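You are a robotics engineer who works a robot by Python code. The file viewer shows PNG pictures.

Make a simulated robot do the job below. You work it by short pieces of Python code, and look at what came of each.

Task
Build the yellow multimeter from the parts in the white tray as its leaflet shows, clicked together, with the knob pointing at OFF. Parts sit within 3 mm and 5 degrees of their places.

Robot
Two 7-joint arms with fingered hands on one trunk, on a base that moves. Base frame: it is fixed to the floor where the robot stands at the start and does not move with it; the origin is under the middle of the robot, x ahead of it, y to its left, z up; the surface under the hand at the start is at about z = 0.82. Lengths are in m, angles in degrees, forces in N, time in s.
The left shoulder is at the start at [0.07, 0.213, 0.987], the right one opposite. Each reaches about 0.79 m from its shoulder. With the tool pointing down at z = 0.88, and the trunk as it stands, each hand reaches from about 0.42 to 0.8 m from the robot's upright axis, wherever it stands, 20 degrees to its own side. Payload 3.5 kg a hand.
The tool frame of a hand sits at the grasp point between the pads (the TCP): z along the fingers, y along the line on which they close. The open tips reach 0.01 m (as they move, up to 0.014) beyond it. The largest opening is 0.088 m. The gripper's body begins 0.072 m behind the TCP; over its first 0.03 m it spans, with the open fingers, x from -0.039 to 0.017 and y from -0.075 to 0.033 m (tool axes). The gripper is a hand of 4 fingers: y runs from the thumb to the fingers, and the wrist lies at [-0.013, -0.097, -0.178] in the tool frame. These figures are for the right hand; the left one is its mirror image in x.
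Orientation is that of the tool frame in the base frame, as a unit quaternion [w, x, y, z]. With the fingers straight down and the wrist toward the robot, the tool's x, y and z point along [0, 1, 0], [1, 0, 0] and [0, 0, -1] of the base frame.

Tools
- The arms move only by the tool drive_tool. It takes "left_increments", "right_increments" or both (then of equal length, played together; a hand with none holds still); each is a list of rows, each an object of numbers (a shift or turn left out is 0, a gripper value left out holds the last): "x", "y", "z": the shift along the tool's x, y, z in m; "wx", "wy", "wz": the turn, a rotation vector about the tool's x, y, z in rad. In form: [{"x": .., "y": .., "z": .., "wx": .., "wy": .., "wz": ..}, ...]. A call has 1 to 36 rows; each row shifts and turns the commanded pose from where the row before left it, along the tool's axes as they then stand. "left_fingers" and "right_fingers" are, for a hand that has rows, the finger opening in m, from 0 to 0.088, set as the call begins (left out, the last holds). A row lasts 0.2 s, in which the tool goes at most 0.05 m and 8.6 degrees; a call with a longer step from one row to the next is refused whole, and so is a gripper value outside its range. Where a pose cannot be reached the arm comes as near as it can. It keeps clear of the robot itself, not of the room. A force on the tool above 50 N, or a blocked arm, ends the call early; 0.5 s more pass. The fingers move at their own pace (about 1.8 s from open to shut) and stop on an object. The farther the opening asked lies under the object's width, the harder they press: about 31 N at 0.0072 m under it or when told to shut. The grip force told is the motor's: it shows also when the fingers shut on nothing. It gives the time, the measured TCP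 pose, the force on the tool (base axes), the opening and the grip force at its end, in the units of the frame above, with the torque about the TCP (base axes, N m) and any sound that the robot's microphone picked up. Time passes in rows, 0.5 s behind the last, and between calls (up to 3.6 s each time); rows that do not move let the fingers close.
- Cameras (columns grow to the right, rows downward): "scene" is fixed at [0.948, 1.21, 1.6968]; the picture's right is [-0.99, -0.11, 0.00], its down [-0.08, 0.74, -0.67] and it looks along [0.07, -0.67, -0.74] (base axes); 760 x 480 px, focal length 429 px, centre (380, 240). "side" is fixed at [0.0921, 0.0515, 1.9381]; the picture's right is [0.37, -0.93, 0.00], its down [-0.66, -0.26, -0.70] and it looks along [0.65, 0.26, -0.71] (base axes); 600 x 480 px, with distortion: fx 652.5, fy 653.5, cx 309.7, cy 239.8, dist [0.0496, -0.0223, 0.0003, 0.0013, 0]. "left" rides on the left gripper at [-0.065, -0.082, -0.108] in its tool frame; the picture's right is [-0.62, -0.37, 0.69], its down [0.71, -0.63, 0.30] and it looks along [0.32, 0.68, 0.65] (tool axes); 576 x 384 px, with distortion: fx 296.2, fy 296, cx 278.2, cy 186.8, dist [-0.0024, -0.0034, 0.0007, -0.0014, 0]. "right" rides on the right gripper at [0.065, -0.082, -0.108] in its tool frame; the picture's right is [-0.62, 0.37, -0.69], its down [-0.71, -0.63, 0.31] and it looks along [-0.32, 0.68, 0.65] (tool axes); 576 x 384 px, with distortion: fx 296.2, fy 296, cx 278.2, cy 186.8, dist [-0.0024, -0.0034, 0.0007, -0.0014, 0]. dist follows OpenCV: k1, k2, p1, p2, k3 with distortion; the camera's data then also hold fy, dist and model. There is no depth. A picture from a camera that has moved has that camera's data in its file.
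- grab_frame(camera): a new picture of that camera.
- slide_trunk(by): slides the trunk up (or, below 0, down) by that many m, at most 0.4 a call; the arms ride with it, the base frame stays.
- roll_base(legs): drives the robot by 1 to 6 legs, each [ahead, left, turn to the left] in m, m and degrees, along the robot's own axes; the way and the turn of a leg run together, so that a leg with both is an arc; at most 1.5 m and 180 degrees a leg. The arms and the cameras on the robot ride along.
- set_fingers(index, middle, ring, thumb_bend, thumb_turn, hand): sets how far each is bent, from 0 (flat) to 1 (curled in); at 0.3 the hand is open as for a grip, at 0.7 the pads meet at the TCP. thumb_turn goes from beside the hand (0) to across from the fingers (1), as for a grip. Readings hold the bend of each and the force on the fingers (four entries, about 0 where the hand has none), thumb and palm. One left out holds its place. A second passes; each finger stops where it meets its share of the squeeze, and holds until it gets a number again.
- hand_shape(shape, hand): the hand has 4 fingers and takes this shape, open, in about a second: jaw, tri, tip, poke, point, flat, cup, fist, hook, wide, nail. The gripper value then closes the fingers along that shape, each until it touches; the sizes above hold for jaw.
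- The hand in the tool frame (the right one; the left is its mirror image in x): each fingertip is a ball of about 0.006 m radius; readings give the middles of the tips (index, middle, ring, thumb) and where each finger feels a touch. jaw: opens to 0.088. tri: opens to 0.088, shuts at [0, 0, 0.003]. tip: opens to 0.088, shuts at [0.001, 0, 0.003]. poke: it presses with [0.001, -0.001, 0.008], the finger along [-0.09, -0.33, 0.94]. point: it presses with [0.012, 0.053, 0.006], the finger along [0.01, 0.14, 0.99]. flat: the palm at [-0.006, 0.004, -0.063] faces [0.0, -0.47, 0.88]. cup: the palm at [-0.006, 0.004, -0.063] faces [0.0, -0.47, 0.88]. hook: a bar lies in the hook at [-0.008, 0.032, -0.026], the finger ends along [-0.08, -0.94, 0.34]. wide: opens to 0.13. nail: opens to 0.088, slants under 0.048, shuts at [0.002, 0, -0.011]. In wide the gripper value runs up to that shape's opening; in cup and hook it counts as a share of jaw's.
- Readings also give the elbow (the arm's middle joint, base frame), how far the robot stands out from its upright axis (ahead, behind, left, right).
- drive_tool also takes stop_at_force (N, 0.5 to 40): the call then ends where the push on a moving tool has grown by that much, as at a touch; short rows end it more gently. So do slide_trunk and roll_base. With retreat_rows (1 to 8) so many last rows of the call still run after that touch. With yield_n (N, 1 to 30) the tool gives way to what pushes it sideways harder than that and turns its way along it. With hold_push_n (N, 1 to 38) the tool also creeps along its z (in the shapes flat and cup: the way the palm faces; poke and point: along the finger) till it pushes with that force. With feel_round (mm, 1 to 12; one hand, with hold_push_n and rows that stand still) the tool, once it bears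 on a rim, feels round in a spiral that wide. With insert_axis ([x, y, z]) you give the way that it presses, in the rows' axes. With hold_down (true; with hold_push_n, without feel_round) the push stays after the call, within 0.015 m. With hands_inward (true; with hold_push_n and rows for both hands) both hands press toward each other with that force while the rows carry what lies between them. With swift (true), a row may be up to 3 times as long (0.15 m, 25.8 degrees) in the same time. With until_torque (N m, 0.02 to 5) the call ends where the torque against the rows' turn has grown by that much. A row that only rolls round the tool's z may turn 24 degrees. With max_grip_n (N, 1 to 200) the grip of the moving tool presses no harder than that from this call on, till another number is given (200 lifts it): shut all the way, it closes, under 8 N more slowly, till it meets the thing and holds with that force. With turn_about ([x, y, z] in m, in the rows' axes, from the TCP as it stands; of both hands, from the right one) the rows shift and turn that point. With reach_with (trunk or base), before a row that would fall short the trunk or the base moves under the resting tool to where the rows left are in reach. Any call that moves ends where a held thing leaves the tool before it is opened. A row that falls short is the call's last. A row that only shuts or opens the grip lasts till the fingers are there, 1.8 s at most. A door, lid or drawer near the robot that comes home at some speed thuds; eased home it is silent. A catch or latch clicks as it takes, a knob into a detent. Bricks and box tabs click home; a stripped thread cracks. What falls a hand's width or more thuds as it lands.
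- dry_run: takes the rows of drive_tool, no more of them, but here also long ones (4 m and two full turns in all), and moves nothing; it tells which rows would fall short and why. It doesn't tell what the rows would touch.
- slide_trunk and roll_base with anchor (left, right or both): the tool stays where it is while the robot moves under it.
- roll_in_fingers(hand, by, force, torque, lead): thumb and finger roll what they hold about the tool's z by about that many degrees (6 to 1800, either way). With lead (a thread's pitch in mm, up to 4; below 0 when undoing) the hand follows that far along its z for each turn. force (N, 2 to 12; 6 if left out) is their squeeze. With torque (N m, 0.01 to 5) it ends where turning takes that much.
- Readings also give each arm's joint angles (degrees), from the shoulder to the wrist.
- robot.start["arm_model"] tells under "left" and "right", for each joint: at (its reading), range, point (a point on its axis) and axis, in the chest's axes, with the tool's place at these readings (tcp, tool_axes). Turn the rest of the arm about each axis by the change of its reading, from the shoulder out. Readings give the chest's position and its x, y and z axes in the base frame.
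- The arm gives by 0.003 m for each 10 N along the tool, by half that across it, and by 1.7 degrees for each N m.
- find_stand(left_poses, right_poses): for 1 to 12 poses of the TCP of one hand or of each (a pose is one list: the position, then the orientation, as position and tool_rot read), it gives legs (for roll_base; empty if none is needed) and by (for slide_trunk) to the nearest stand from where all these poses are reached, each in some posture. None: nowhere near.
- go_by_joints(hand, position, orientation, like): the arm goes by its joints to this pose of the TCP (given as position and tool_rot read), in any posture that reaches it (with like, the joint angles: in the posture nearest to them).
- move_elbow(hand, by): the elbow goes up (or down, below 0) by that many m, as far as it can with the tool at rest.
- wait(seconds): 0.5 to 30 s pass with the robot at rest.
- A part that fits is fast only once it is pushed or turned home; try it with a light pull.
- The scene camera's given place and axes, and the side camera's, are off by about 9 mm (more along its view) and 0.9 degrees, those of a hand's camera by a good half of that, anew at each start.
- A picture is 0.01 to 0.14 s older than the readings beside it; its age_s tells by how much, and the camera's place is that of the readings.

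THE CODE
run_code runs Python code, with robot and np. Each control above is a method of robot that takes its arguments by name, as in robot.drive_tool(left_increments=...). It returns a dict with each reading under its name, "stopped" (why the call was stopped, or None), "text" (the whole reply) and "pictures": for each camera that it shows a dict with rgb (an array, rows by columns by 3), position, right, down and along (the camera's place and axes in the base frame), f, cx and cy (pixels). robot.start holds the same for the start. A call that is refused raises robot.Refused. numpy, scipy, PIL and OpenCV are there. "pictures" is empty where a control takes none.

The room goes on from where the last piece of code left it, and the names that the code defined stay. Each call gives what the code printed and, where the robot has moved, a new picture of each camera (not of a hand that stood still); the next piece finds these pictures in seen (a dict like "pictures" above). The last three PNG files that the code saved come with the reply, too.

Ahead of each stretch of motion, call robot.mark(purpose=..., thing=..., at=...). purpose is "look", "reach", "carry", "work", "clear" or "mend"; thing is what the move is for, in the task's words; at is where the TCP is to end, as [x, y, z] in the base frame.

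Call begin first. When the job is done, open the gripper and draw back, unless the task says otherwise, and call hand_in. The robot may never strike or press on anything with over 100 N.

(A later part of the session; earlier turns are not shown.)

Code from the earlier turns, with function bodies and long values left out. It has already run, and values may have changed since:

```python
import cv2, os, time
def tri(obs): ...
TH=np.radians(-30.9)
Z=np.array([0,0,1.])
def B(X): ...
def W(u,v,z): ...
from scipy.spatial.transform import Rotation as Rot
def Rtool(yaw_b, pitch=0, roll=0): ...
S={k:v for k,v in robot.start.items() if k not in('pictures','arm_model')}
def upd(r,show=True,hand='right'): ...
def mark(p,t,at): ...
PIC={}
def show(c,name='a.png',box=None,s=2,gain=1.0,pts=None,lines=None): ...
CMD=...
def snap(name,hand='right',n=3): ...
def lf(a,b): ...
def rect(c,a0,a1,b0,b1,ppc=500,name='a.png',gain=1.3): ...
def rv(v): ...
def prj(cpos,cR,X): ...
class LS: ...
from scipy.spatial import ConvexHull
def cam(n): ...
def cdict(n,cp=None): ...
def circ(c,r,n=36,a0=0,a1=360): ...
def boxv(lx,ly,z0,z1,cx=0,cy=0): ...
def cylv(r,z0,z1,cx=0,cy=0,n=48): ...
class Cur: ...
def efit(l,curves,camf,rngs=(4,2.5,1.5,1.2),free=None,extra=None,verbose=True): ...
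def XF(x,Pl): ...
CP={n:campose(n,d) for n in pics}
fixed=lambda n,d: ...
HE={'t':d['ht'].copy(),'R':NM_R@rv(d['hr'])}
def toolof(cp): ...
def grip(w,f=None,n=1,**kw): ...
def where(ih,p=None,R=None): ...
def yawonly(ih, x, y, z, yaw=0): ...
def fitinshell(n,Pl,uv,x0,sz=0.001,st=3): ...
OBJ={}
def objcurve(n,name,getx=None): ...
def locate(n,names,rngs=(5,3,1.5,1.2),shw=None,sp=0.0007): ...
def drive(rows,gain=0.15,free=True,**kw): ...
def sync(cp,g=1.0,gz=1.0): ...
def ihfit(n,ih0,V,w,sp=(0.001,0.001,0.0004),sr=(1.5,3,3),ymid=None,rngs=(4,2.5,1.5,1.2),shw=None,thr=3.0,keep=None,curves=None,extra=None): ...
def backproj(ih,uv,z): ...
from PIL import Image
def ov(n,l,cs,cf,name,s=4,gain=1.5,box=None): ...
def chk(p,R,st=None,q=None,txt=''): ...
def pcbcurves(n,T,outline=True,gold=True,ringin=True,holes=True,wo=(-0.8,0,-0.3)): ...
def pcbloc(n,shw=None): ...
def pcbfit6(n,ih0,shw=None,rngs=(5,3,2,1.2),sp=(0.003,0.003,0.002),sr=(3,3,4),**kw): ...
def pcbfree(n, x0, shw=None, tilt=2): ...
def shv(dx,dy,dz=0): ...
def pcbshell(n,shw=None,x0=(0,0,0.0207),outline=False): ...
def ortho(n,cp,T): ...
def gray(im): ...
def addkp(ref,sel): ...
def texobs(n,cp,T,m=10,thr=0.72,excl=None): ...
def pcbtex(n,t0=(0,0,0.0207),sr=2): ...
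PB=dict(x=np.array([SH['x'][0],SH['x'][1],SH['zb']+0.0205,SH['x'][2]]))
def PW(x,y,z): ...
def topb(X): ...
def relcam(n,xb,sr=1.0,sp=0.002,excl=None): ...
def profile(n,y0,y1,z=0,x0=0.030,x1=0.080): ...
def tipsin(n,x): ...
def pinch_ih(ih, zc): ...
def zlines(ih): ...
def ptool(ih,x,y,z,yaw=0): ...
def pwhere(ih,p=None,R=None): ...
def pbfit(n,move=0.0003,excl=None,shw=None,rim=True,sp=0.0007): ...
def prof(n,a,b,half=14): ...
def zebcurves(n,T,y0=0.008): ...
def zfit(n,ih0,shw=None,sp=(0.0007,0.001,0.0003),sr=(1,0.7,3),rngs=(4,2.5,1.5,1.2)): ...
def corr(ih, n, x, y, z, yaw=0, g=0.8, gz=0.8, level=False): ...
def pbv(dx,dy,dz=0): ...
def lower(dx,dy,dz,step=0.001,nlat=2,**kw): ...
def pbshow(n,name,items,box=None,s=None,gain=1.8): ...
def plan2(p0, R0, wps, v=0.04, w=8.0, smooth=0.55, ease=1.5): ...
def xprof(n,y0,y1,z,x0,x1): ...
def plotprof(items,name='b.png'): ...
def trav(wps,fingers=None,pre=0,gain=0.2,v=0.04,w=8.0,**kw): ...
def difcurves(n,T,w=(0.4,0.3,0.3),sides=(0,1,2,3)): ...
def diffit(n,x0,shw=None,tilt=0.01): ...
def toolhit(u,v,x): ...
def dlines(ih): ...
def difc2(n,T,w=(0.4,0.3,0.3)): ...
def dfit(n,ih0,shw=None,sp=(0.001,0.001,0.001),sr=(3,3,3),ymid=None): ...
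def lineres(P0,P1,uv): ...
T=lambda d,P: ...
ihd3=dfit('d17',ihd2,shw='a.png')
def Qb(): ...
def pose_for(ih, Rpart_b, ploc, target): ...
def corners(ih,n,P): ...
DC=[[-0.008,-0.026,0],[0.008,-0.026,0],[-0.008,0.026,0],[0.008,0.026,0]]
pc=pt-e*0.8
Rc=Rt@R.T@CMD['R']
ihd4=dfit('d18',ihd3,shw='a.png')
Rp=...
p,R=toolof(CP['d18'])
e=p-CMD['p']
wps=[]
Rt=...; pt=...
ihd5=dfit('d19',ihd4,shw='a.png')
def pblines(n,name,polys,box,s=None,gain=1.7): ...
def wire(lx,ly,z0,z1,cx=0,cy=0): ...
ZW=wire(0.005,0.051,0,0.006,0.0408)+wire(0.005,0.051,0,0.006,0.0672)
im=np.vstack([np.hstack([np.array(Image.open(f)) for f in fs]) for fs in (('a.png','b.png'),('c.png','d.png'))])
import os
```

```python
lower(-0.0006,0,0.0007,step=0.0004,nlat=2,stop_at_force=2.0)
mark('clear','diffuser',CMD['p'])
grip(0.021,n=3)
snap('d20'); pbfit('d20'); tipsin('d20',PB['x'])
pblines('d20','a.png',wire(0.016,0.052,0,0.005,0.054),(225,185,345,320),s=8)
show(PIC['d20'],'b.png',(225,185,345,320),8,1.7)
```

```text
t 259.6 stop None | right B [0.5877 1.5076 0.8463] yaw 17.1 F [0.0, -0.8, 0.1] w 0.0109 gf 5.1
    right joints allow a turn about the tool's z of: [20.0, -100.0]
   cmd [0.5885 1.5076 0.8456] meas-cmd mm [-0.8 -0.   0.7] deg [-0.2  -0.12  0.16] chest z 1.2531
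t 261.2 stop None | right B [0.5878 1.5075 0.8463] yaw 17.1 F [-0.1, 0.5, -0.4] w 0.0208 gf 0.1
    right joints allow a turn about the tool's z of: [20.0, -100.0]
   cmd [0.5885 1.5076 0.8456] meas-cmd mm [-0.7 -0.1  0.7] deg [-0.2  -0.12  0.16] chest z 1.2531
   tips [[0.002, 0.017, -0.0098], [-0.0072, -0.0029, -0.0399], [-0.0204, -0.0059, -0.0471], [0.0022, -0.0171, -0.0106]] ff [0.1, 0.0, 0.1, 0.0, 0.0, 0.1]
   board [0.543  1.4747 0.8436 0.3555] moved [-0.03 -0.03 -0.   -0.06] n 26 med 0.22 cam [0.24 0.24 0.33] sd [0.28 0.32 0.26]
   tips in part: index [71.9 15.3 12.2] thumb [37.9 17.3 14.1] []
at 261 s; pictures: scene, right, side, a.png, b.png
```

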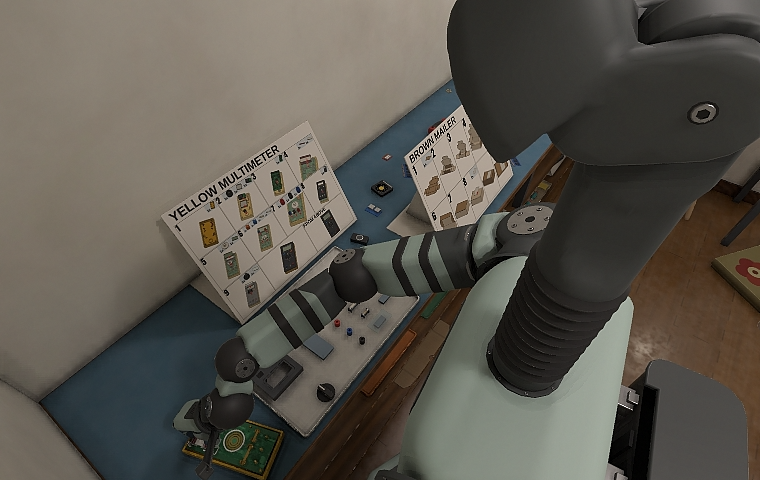

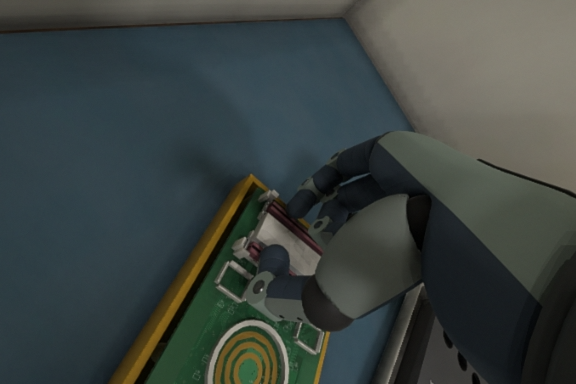

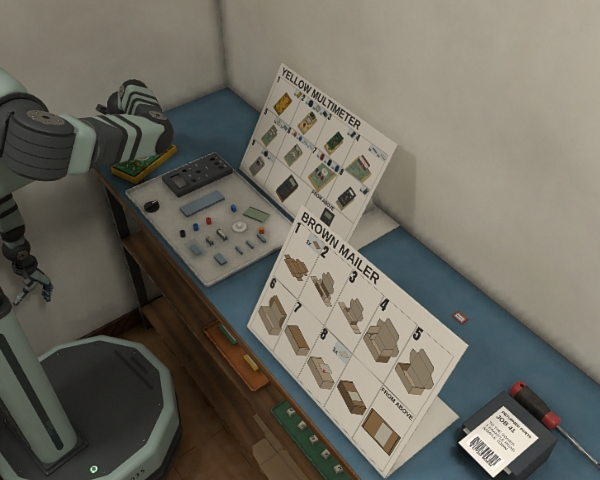

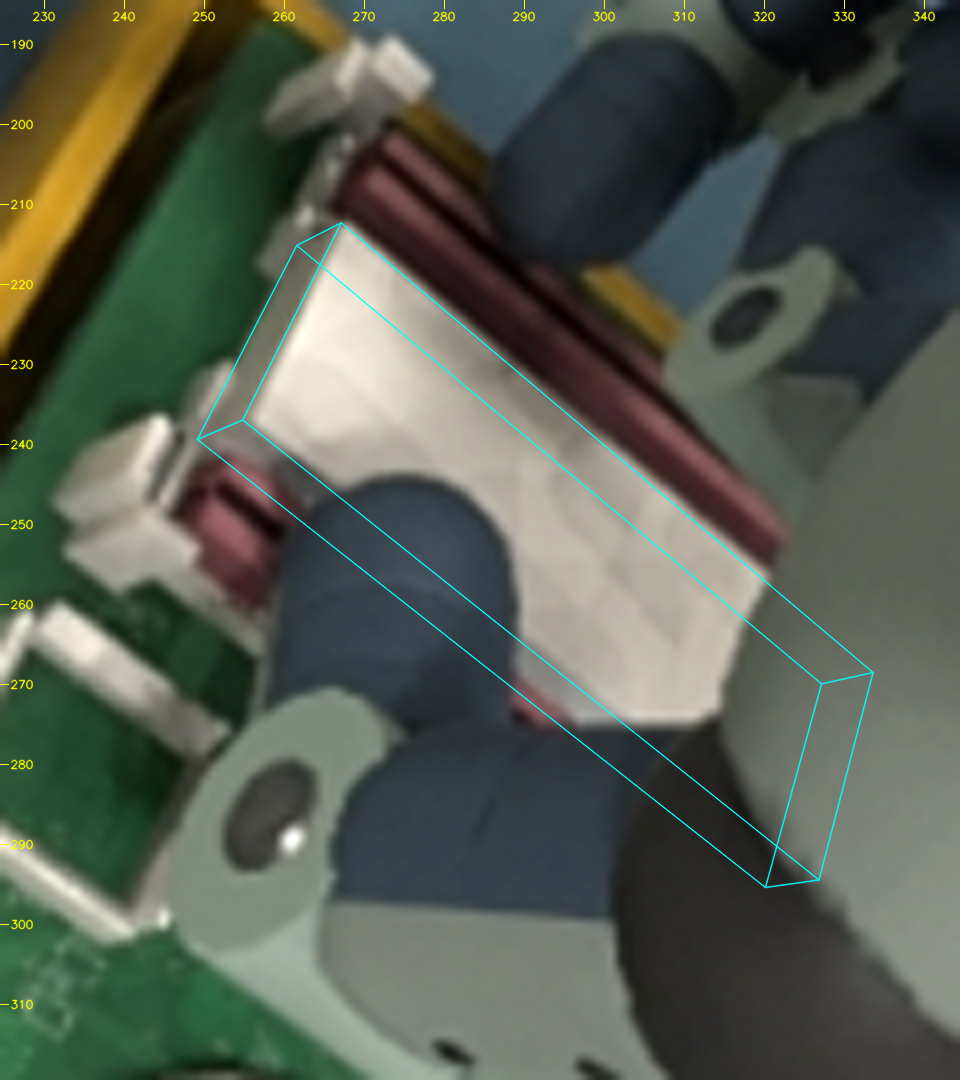

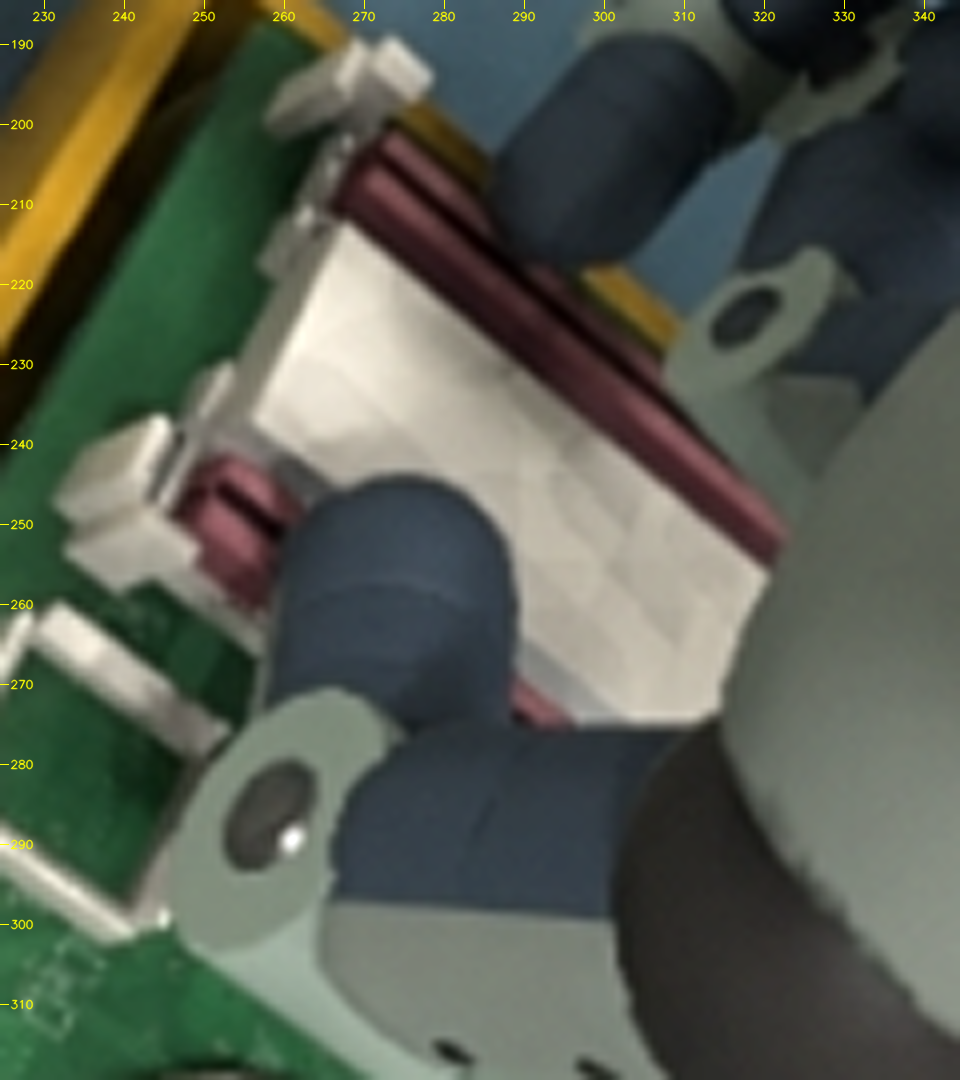

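```python
for n in ['t1','t2','t3','t4']: print(n, B(np.array(PIC[n]['position'])))
print(list(PIC.keys()))
rect(cdict('t3'),0,2,1,2,700,'a.png',1.5)
rect(cdict('t3'),2,4,1,2,700,'b.png',1.5)
rect(cdict('t3'),0,4,2,3,350,'c.png',1.5)
```

```text
t1 [0.5097 1.2066 1.0482]
t2 [0.5698 1.2113 1.0581]
t3 [0.6124 1.0919 1.1177]
t4 [0.5088 1.0838 1.0365]
['r1', 'l1', 'r0', 'l0', 'r2', 'l2', 'r3', 'r4', 'r5', 'r6', 'r7', 'l3', 'r8', 'l4', 'r9', 'l5', 'r10', 's1', 's1b', 's2', 't1', 't2', 't3', 't4', 'b1', 'b2', 'b3', 'b4', 'b5', 'b6', 'b7', 'b8', 'b9', 'b10', 'h1', 'h2', 'h3', 'h4', 'h5', 'h6', 'h7', 'h8', 'h9', 'h10', 'h11', 'h12', 'a0', 'a1', 'a2', 'a3', 'a4', 'a5', 'a6', 'a7', 'a8', 'c0', 'p0', 'p1', 'p2', 'p3', 'p4', 'p5', 'p6', 'p7', 'p8', 'p9', 'p10', 'p11', 'p12', 'p13', 'p14', 'p15', 'z1', 'z2', 'z3', 'z4', 'z5', 'z6', 'z7', 'n0', 'n1', 'n2', 'n3', 'z8', 'z9', 'z10', 'z11', 'z12', 'z13', 'z14', 'z15', 'z16', 'z17', 'z18', 'd1', 'd2', 'd3', 'd4', 'd5', 'd6', 'd7', 'd8', 'd9', 'd10', 'd11', 'd12', 'd13', 'd14', 'd15', 'd16', 'd17', 'd18', 'd19', 'd20']
at 261 s; pictures: a.png, b.png, c.png
```

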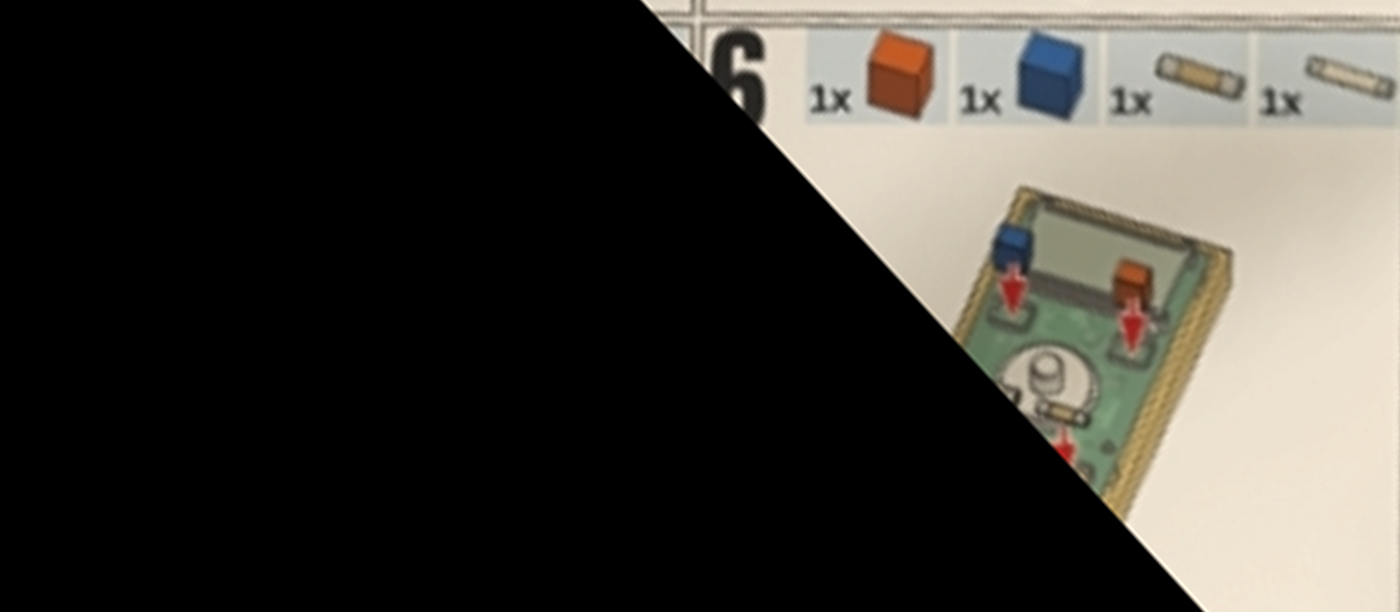

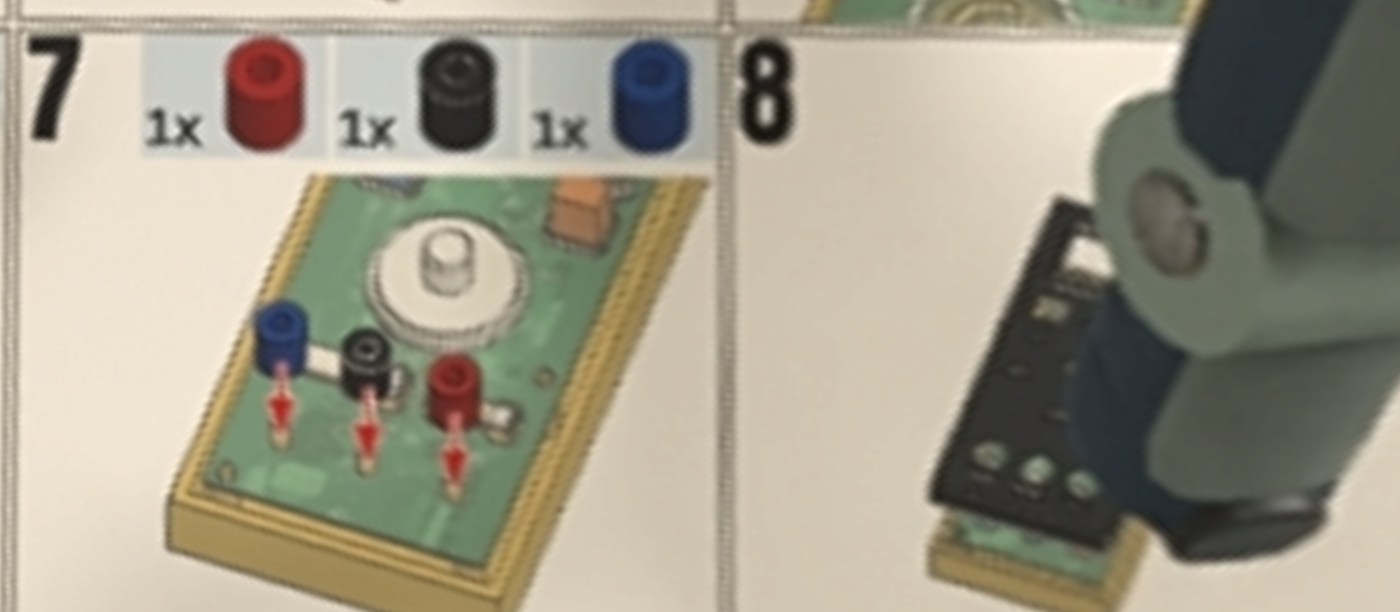

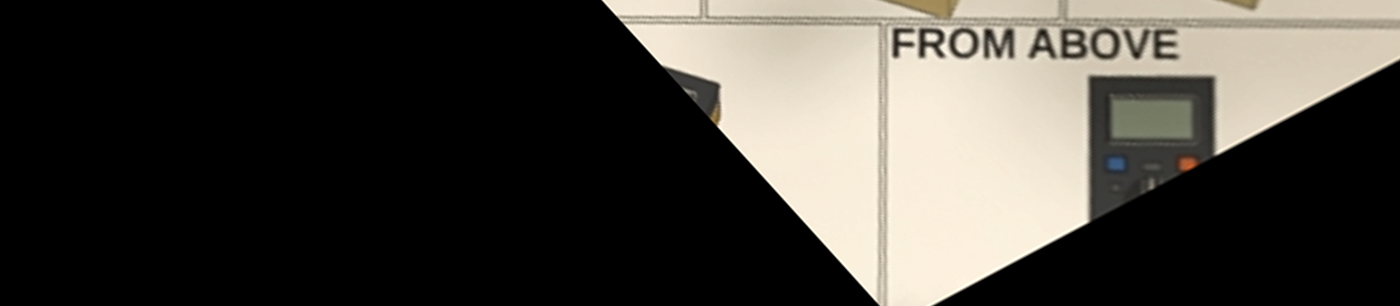

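```python
def bestviews(Pts,names=None,k=8,marg=3):
    out=[]
    for n in (names or PIC):
        if n[0]=='l' or 'rgb' not in PIC[n]: continue
        try: p,R=cam(n)
        except Exception: continue
        if (((Pts-p)@R)[:,2]<0.02).any(): continue
        uv=prj(p,R,Pts)
        if (uv<marg).any() or (uv[:,0]>576-marg).any() or (uv[:,1]>384-marg).any(): continue
        out.append((ConvexHull(uv).volume**.5,n,uv.mean(0).round()))
    out.sort(key=lambda t:-t[0]); return out[:k]
aa,bb=np.meshgrid([0.15,0.95],[1.02,1.9]); 
print(bestviews(lf(aa,bb).reshape(-1,3),k=12))
print(bestviews(XF([0.60,1.105,0.8248,0],cylv(0.017,0,0.016)),k=20))
print(bestviews(XF(OBJ['lcd']['x'],boxv(0.034,0.06,0,0.003)),k=20))
```

```text
[(102.16513774464843, 't2', array([153., 122.])), (79.3166299674343, 't1', array([366., 251.])), (70.04472438120384, 'h1', array([523., 166.])), (54.0348731784715, 'r8', array([304., 320.]))]
[(71.47083731117696, 'z2', array([181., 133.])), (71.25623252853184, 'z3', array([179., 135.])), (66.18828615754865, 'z1', array([163., 151.])), (60.36856207872488, 'z9', array([209., 109.])), (60.28849551070492, 'z10', array([209., 110.])), (56.78619200698206, 'z8', array([194., 122.])), (50.247898880354185, 't4', array([129., 197.])), (44.09185847823135, 'b2', array([353., 234.])), (44.00453847228577, 'b3', array([354., 234.])), (40.849528177198465, 'b1', array([324., 242.])), (40.47780731065952, 'b4', array([314., 244.])), (34.70487237030963, 'd12', array([383., 178.])), (34.53456913763639, 'd14', array([393., 187.])), (34.44234149190594, 'd13', array([393., 187.])), (33.937372398402324, 'd11', array([369., 177.])), (33.575390147425814, 'd15', array([377., 193.])), (31.960605682124484, 'r8', array([100., 252.])), (17.46217499543819, 'r2', array([159.,  24.]))]
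[(102.82091421197366, 'a2', array([128., 136.])), (95.47455401655587, 'a0', array([114., 158.])), (95.03474328274416, 'a1', array([115., 156.])), (63.817142808526704, 'z2', array([219.,  71.])), (63.804698346379205, 'z3', array([218.,  73.])), (61.804964551211505, 'z1', array([203.,  89.])), (53.495698519984124, 'z10', array([235.,  62.])), (53.26368793929001, 'z9', array([235.,  61.])), (51.91135861602487, 'z8', array([222.,  75.])), (50.523796380691685, 't4', array([182., 154.])), (41.47428263590512, 'b2', array([390., 271.])), (41.38266676972608, 'b3', array([390., 272.])), (40.51082127014395, 'b4', array([353., 277.])), (40.3799765369788, 'b1', array([362., 275.])), (39.57163740248549, 'r8', array([134., 291.])), (29.89088319997503, 'd11', array([394., 192.])), (29.577567151641627, 'h4', array([455., 344.])), (29.55550771846481, 'h3', array([466., 345.])), (29.532088820813247, 'd12', array([406., 194.])), (29.471334309775187, 'h1', array([439., 341.]))]
at 261 s; pictures: none, as the robot has not moved
```

```python
rect(cdict('t2'),0,2,1,2,700,'a.png',1.4)
def crop(n,Pts,size=460,pad=6,gain=1.4,lines=None):
    uv=prj(*cam(n),Pts); c=(uv.min(0)+uv.max(0))/2; h=(uv.max(0)-uv.min(0)).max()/2+pad
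    s=size/(2*h); M=np.array([[s,0,size/2-s*c[0]],[0,s,size/2-s*c[1]]])
    im=cv2.warpAffine(np.clip(np.asarray(PIC[n]['rgb']).astype(np.float32)*gain,0,255).astype(np.uint8),M,(size,size),flags=cv2.INTER_CUBIC)
    for L in (lines or []):
        q=prj(*cam(n),np.asarray(L))@M[:,:2].T+M[:,2]
        cv2.polylines(im,[np.round(q*16).astype(np.int32)],False,(0,255,255),1,cv2.LINE_AA,4)
    cv2.putText(im,n,(4,16),0,0.55,(255,255,0),1,cv2.LINE_AA); return im
def crops(ns,Pts,name='a.png',cols=3,**kw):
    ims=[crop(n,Pts,**kw) for n in ns]
    while len(ims)%cols: ims.append(ims[0]*0)
    Image.fromarray(np.vstack([np.hstack(ims[i:i+cols]) for i in range(0,len(ims),cols)])).save(name)
crops(['z2','z1','z9','t4','b2','d12'],XF([0.60,1.105,0.8248,0],cylv(0.017,0,0.016)),'b.png',gain=1.2)
crops(['a2','a0','z2','z9','t4','b2'],XF(OBJ['lcd']['x'],boxv(0.034,0.06,0,0.003)),'c.png',gain=1.4)
```

```text
at 261 s; pictures: a.png, b.png, c.png
```

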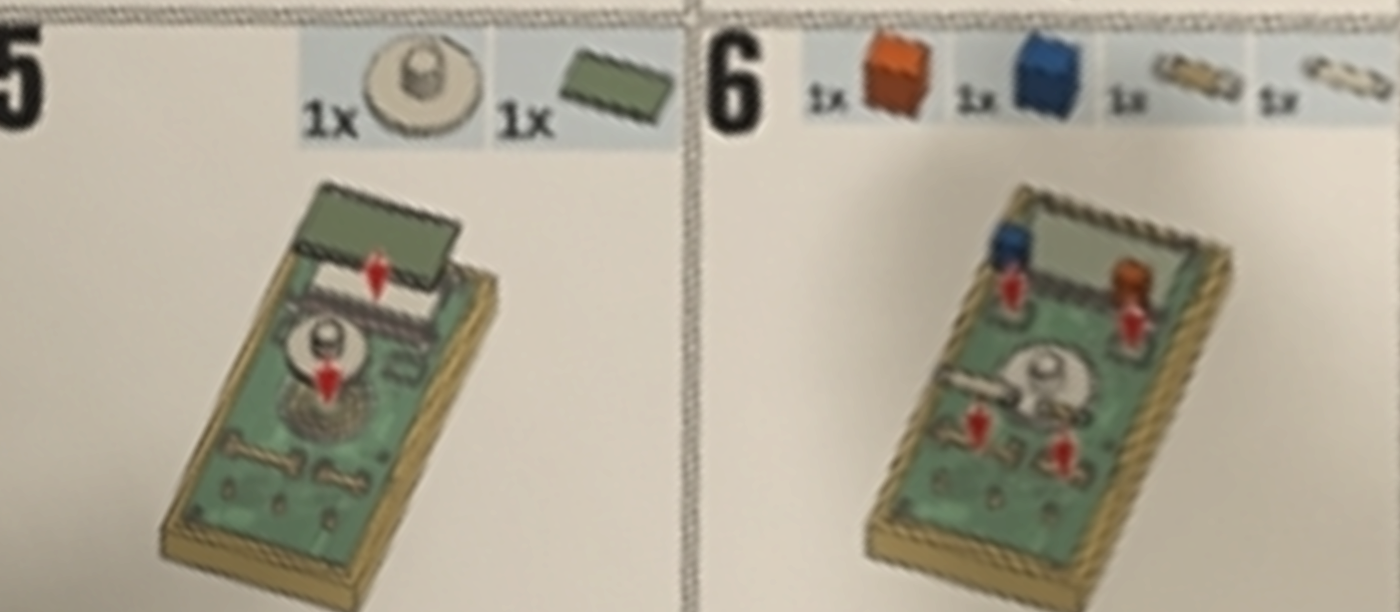

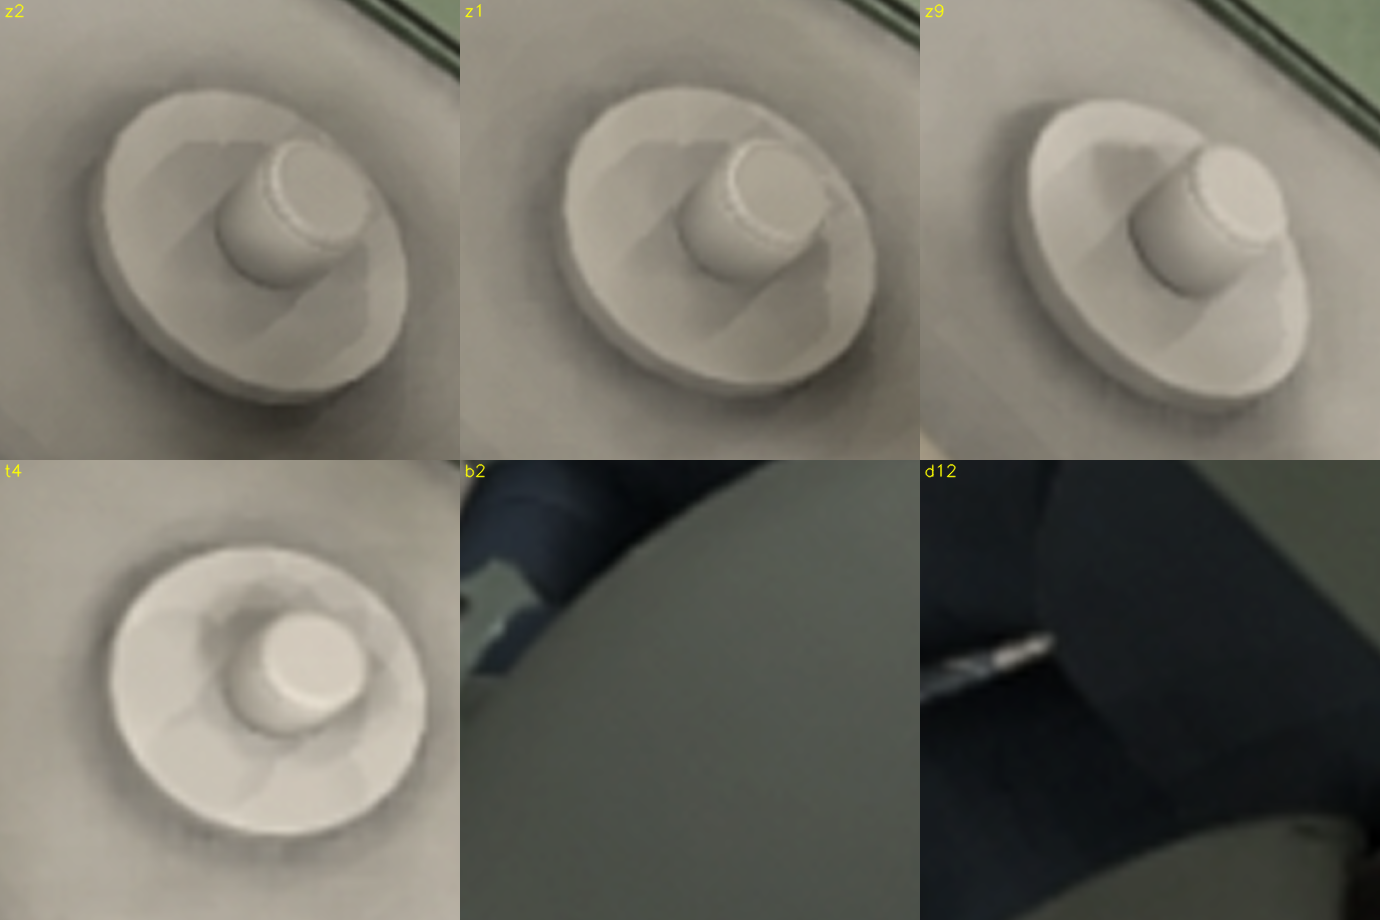

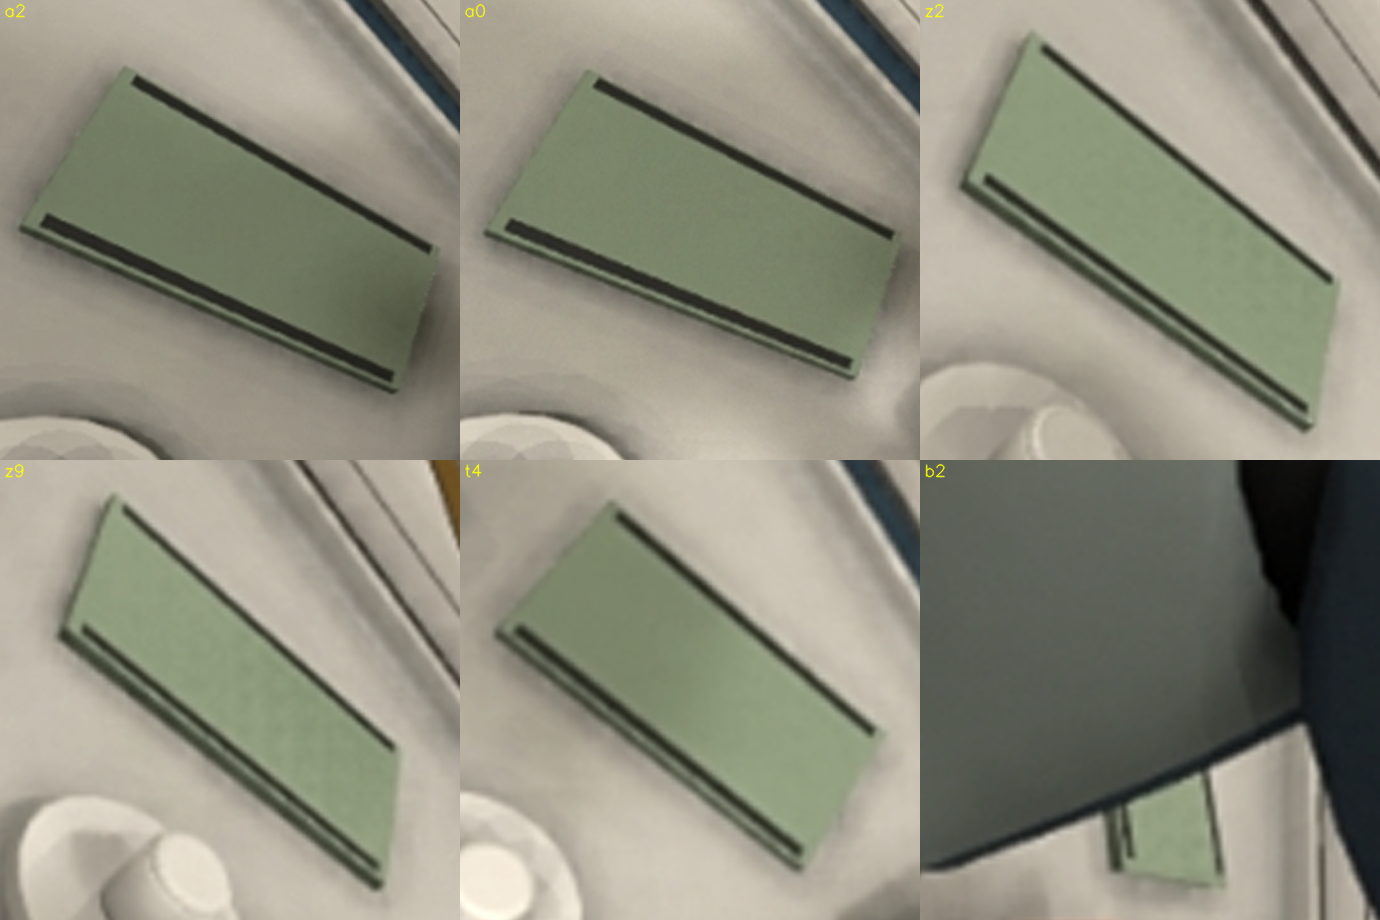

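```python
views=['z2','z1','z9','t4']
# shaft top centres by eye
def uncrop(n,Pts,xy,size=460,pad=6):
    uv=prj(*cam(n),Pts); c=(uv.min(0)+uv.max(0))/2; h=(uv.max(0)-uv.min(0)).max()/2+pad; s=size/(2*h)
    return (np.array(xy,float)%size-size/2)/s+c
P0=XF([0.60,1.105,0.8248,0],cylv(0.017,0,0.016))
obs=[(cdict(n),*uncrop(n,P0,xy)) for n,xy in zip(views,[(319,189),(779,186),(1241,192),(315,659)])]
X,r=tri(obs); print(B(X),r)
l=LS(); l.add('x',[B(X)[0],B(X)[1],0.8248,0],[.003,.003,1e-5,1e-5]); l.add('s',[0.0165,0.003,0.006,B(X)[2]-0.8248],[.002,.002,.002,.002])
cs=[]
for n in views:
    cs.append(Cur(n,lambda d:XF(d['x'],circ([0,0,d['s'][1]],d['s'][0],60)),(.33,.33,.33),thr=2.0))
d=efit(l,cs,fixed,rngs=(5,3,2,1.5)); print(d, l.sd)
RX=d['x'].copy(); RS=d['s'].copy()
Ls=[XF(RX,circ([0,0,z],r,60)) for r,z in [(RS[0],0),(RS[0],RS[1]),(RS[2],RS[1]),(RS[2],RS[3])]]
crops(views,P0,'a.png',cols=2,size=600,gain=1.2,lines=Ls)
def toolside(n,name,x=0.002,ly=(-0.075,0.06),lz=(-0.07,0.012),ppm=5.4,gain=2.2):
    ys=np.arange(ly[0],ly[1],1e-3/ppm); zs=np.arange(lz[0],lz[1],1e-3/ppm); zz,yy=np.meshgrid(zs,ys,indexing='ij')
    uv=prj(HE['t'],HE['R'],np.stack([0*yy+x,yy,zz],-1).reshape(-1,3)).reshape(*yy.shape,2).astype(np.float32)
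    im=np.clip(cv2.remap(np.asarray(PIC[n]['rgb']),uv[...,0],uv[...,1],cv2.INTER_CUBIC)*gain,0,255).astype(np.uint8)
    f=lambda a,b:(int((a-ly[0])*1e3*ppm),int((b-lz[0])*1e3*ppm))
    for a in np.arange(-0.07,0.06,0.01):
        cv2.putText(im,'%d'%round(a*1e3),(f(a,0)[0]-10,12),0,0.4,(0,255,255),1)
        for b in np.arange(-0.06,0.011,0.01): cv2.drawMarker(im,f(a,b),(0,255,255),cv2.MARKER_CROSS,5,1)
    for b in np.arange(-0.06,0.011,0.01): cv2.putText(im,'%d'%round(b*1e3),(2,f(0,b)[1]+4),0,0.4,(0,255,255),1)
    return im
Image.fromarray(np.vstack([np.hstack([toolside(n,None,x=x) for x in (0.002,0.009)]) for n in ['d5','d12','d20']])).save('b.png')
```

```text
[0.606  1.1033 0.8396] [array([ 0.3, -0.2]), array([-0.3,  0.4]), array([-0.4, -0.6]), array([0.3, 0.3])]
  fit t4 n 60 med|e| 0.66 rms 0.66
  fit z1 n 60 med|e| 0.17 rms 0.22
  fit z2 n 60 med|e| 0.15 rms 0.24
  fit z9 n 55 med|e| 0.19 rms 0.29
{'x': array([ 0.6057,  1.103 ,  0.8248, -0.    ]), 's': array([0.0169, 0.004 , 0.006 , 0.0148])} {'x': array([0.0001, 0.    , 0.    , 0.    ]), 's': array([0.    , 0.0001, 0.002 , 0.002 ])}
at 261 s; pictures: a.png, b.png
```

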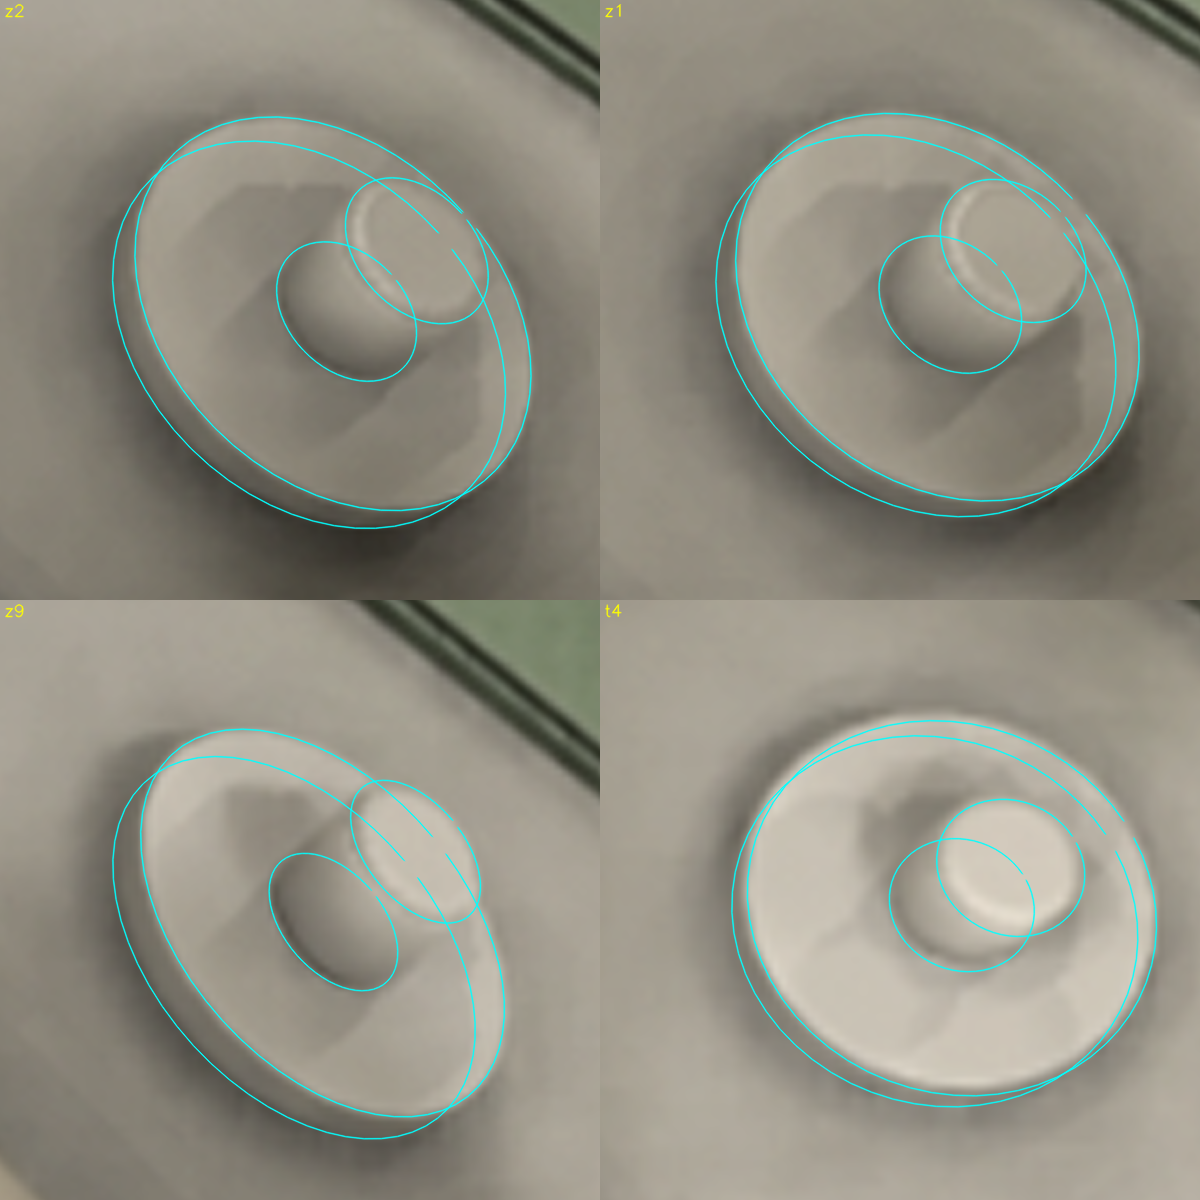

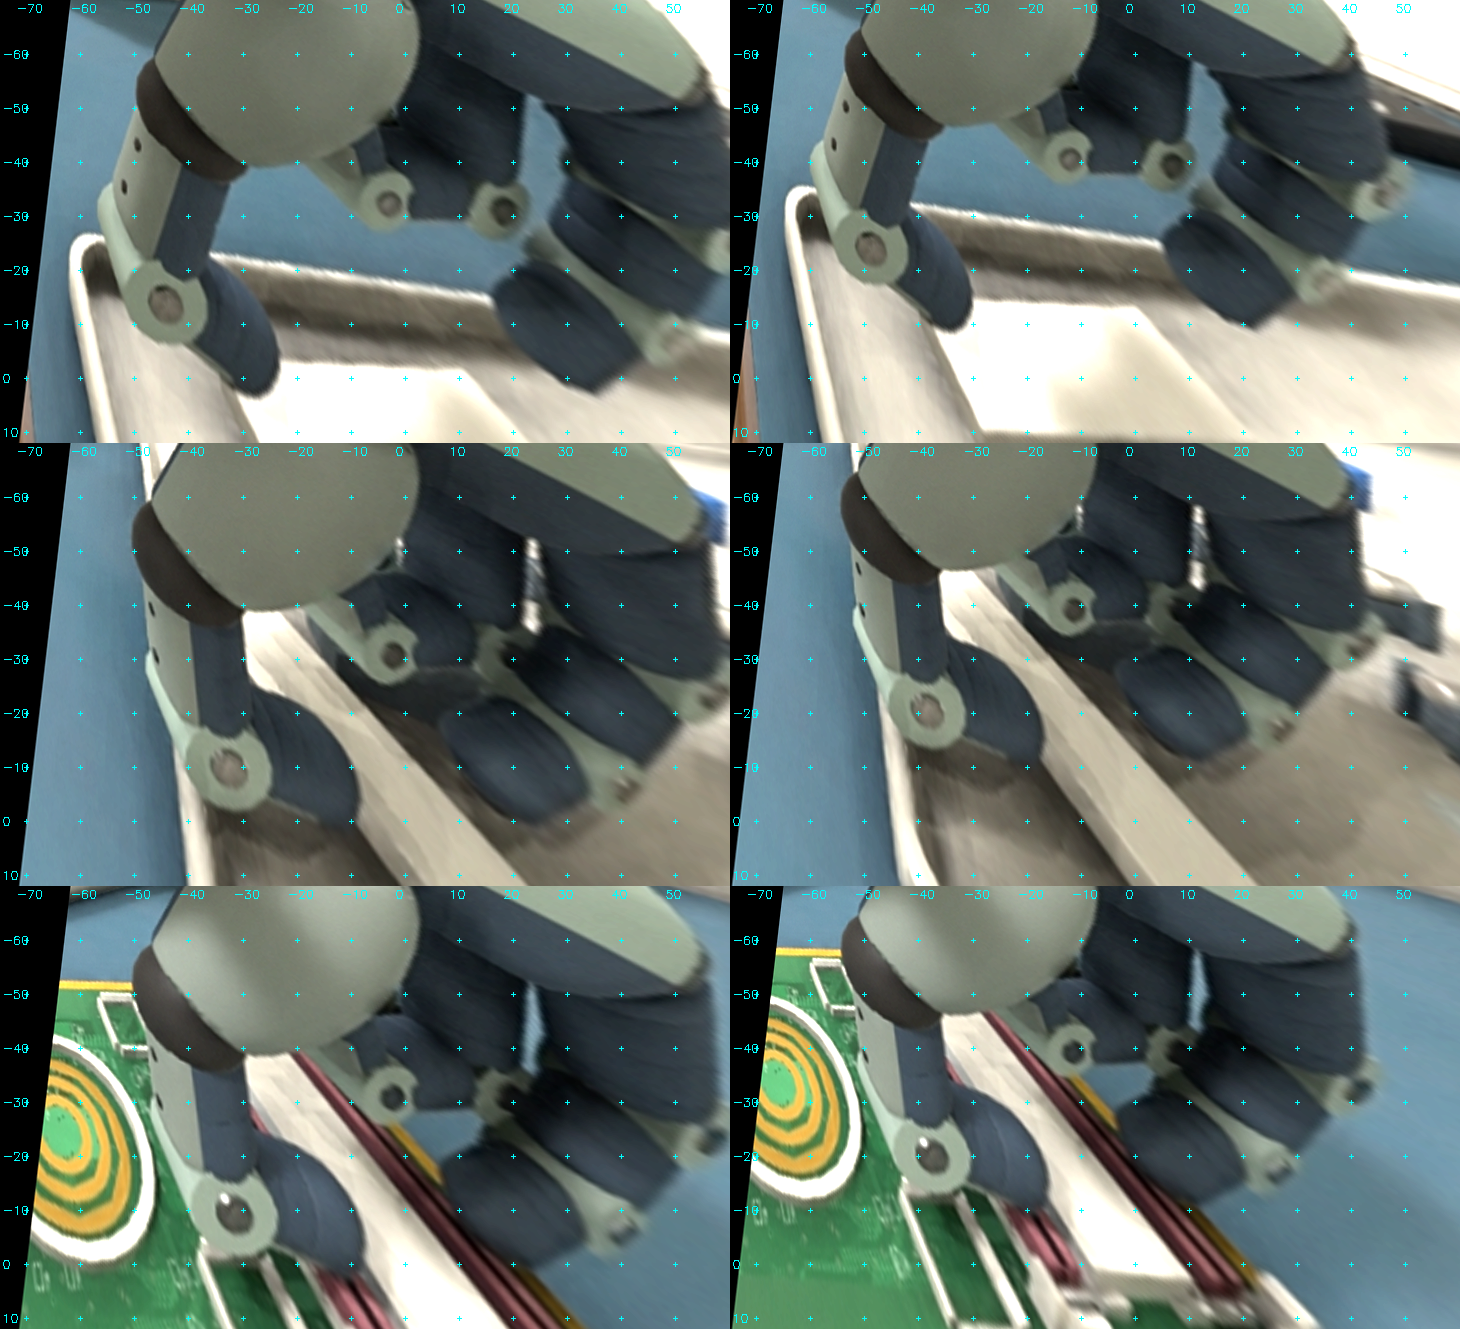

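```python
R0=Rtool(0); tgt=W(RX[0],RX[1],0.864)
mark('reach','rotor',tgt)
up=CMD['p']+Z*0.022
Rm=Rtool(12)
trav([(up,CMD['R']),(W(0.592,1.46,0.892),Rm),(W(0.605,1.16,0.888),R0),(tgt,R0)],v=0.045)
r=robot.hand_shape(shape='tip',hand='right'); upd(r)
snap('o1')
show(PIC['o1'],'a.png',s=2.4,gain=1.3,lines=[prj(*cam('o1'),L) for L in Ls])
```

```text
t 265.6 stop None | right B [0.6065 1.1002 0.8637] yaw 0.1 F [0.2, 0.1, 0.5] w 0.0208 gf 0.0
    right joints allow a turn about the tool's z of: [0.0, -220.0]
   cmd [0.6057 1.103  0.864 ] meas-cmd mm [ 0.8 -2.8 -0.3] deg [0.21 0.14 0.13] chest z 1.2533
t 266.5 stop None | right B [0.6063 1.1001 0.8636] yaw 0.1 F [-0.3, -0.2, 0.0] w 0.0864 gf 0.1
at 267 s; pictures: scene, right, side, a.png
```

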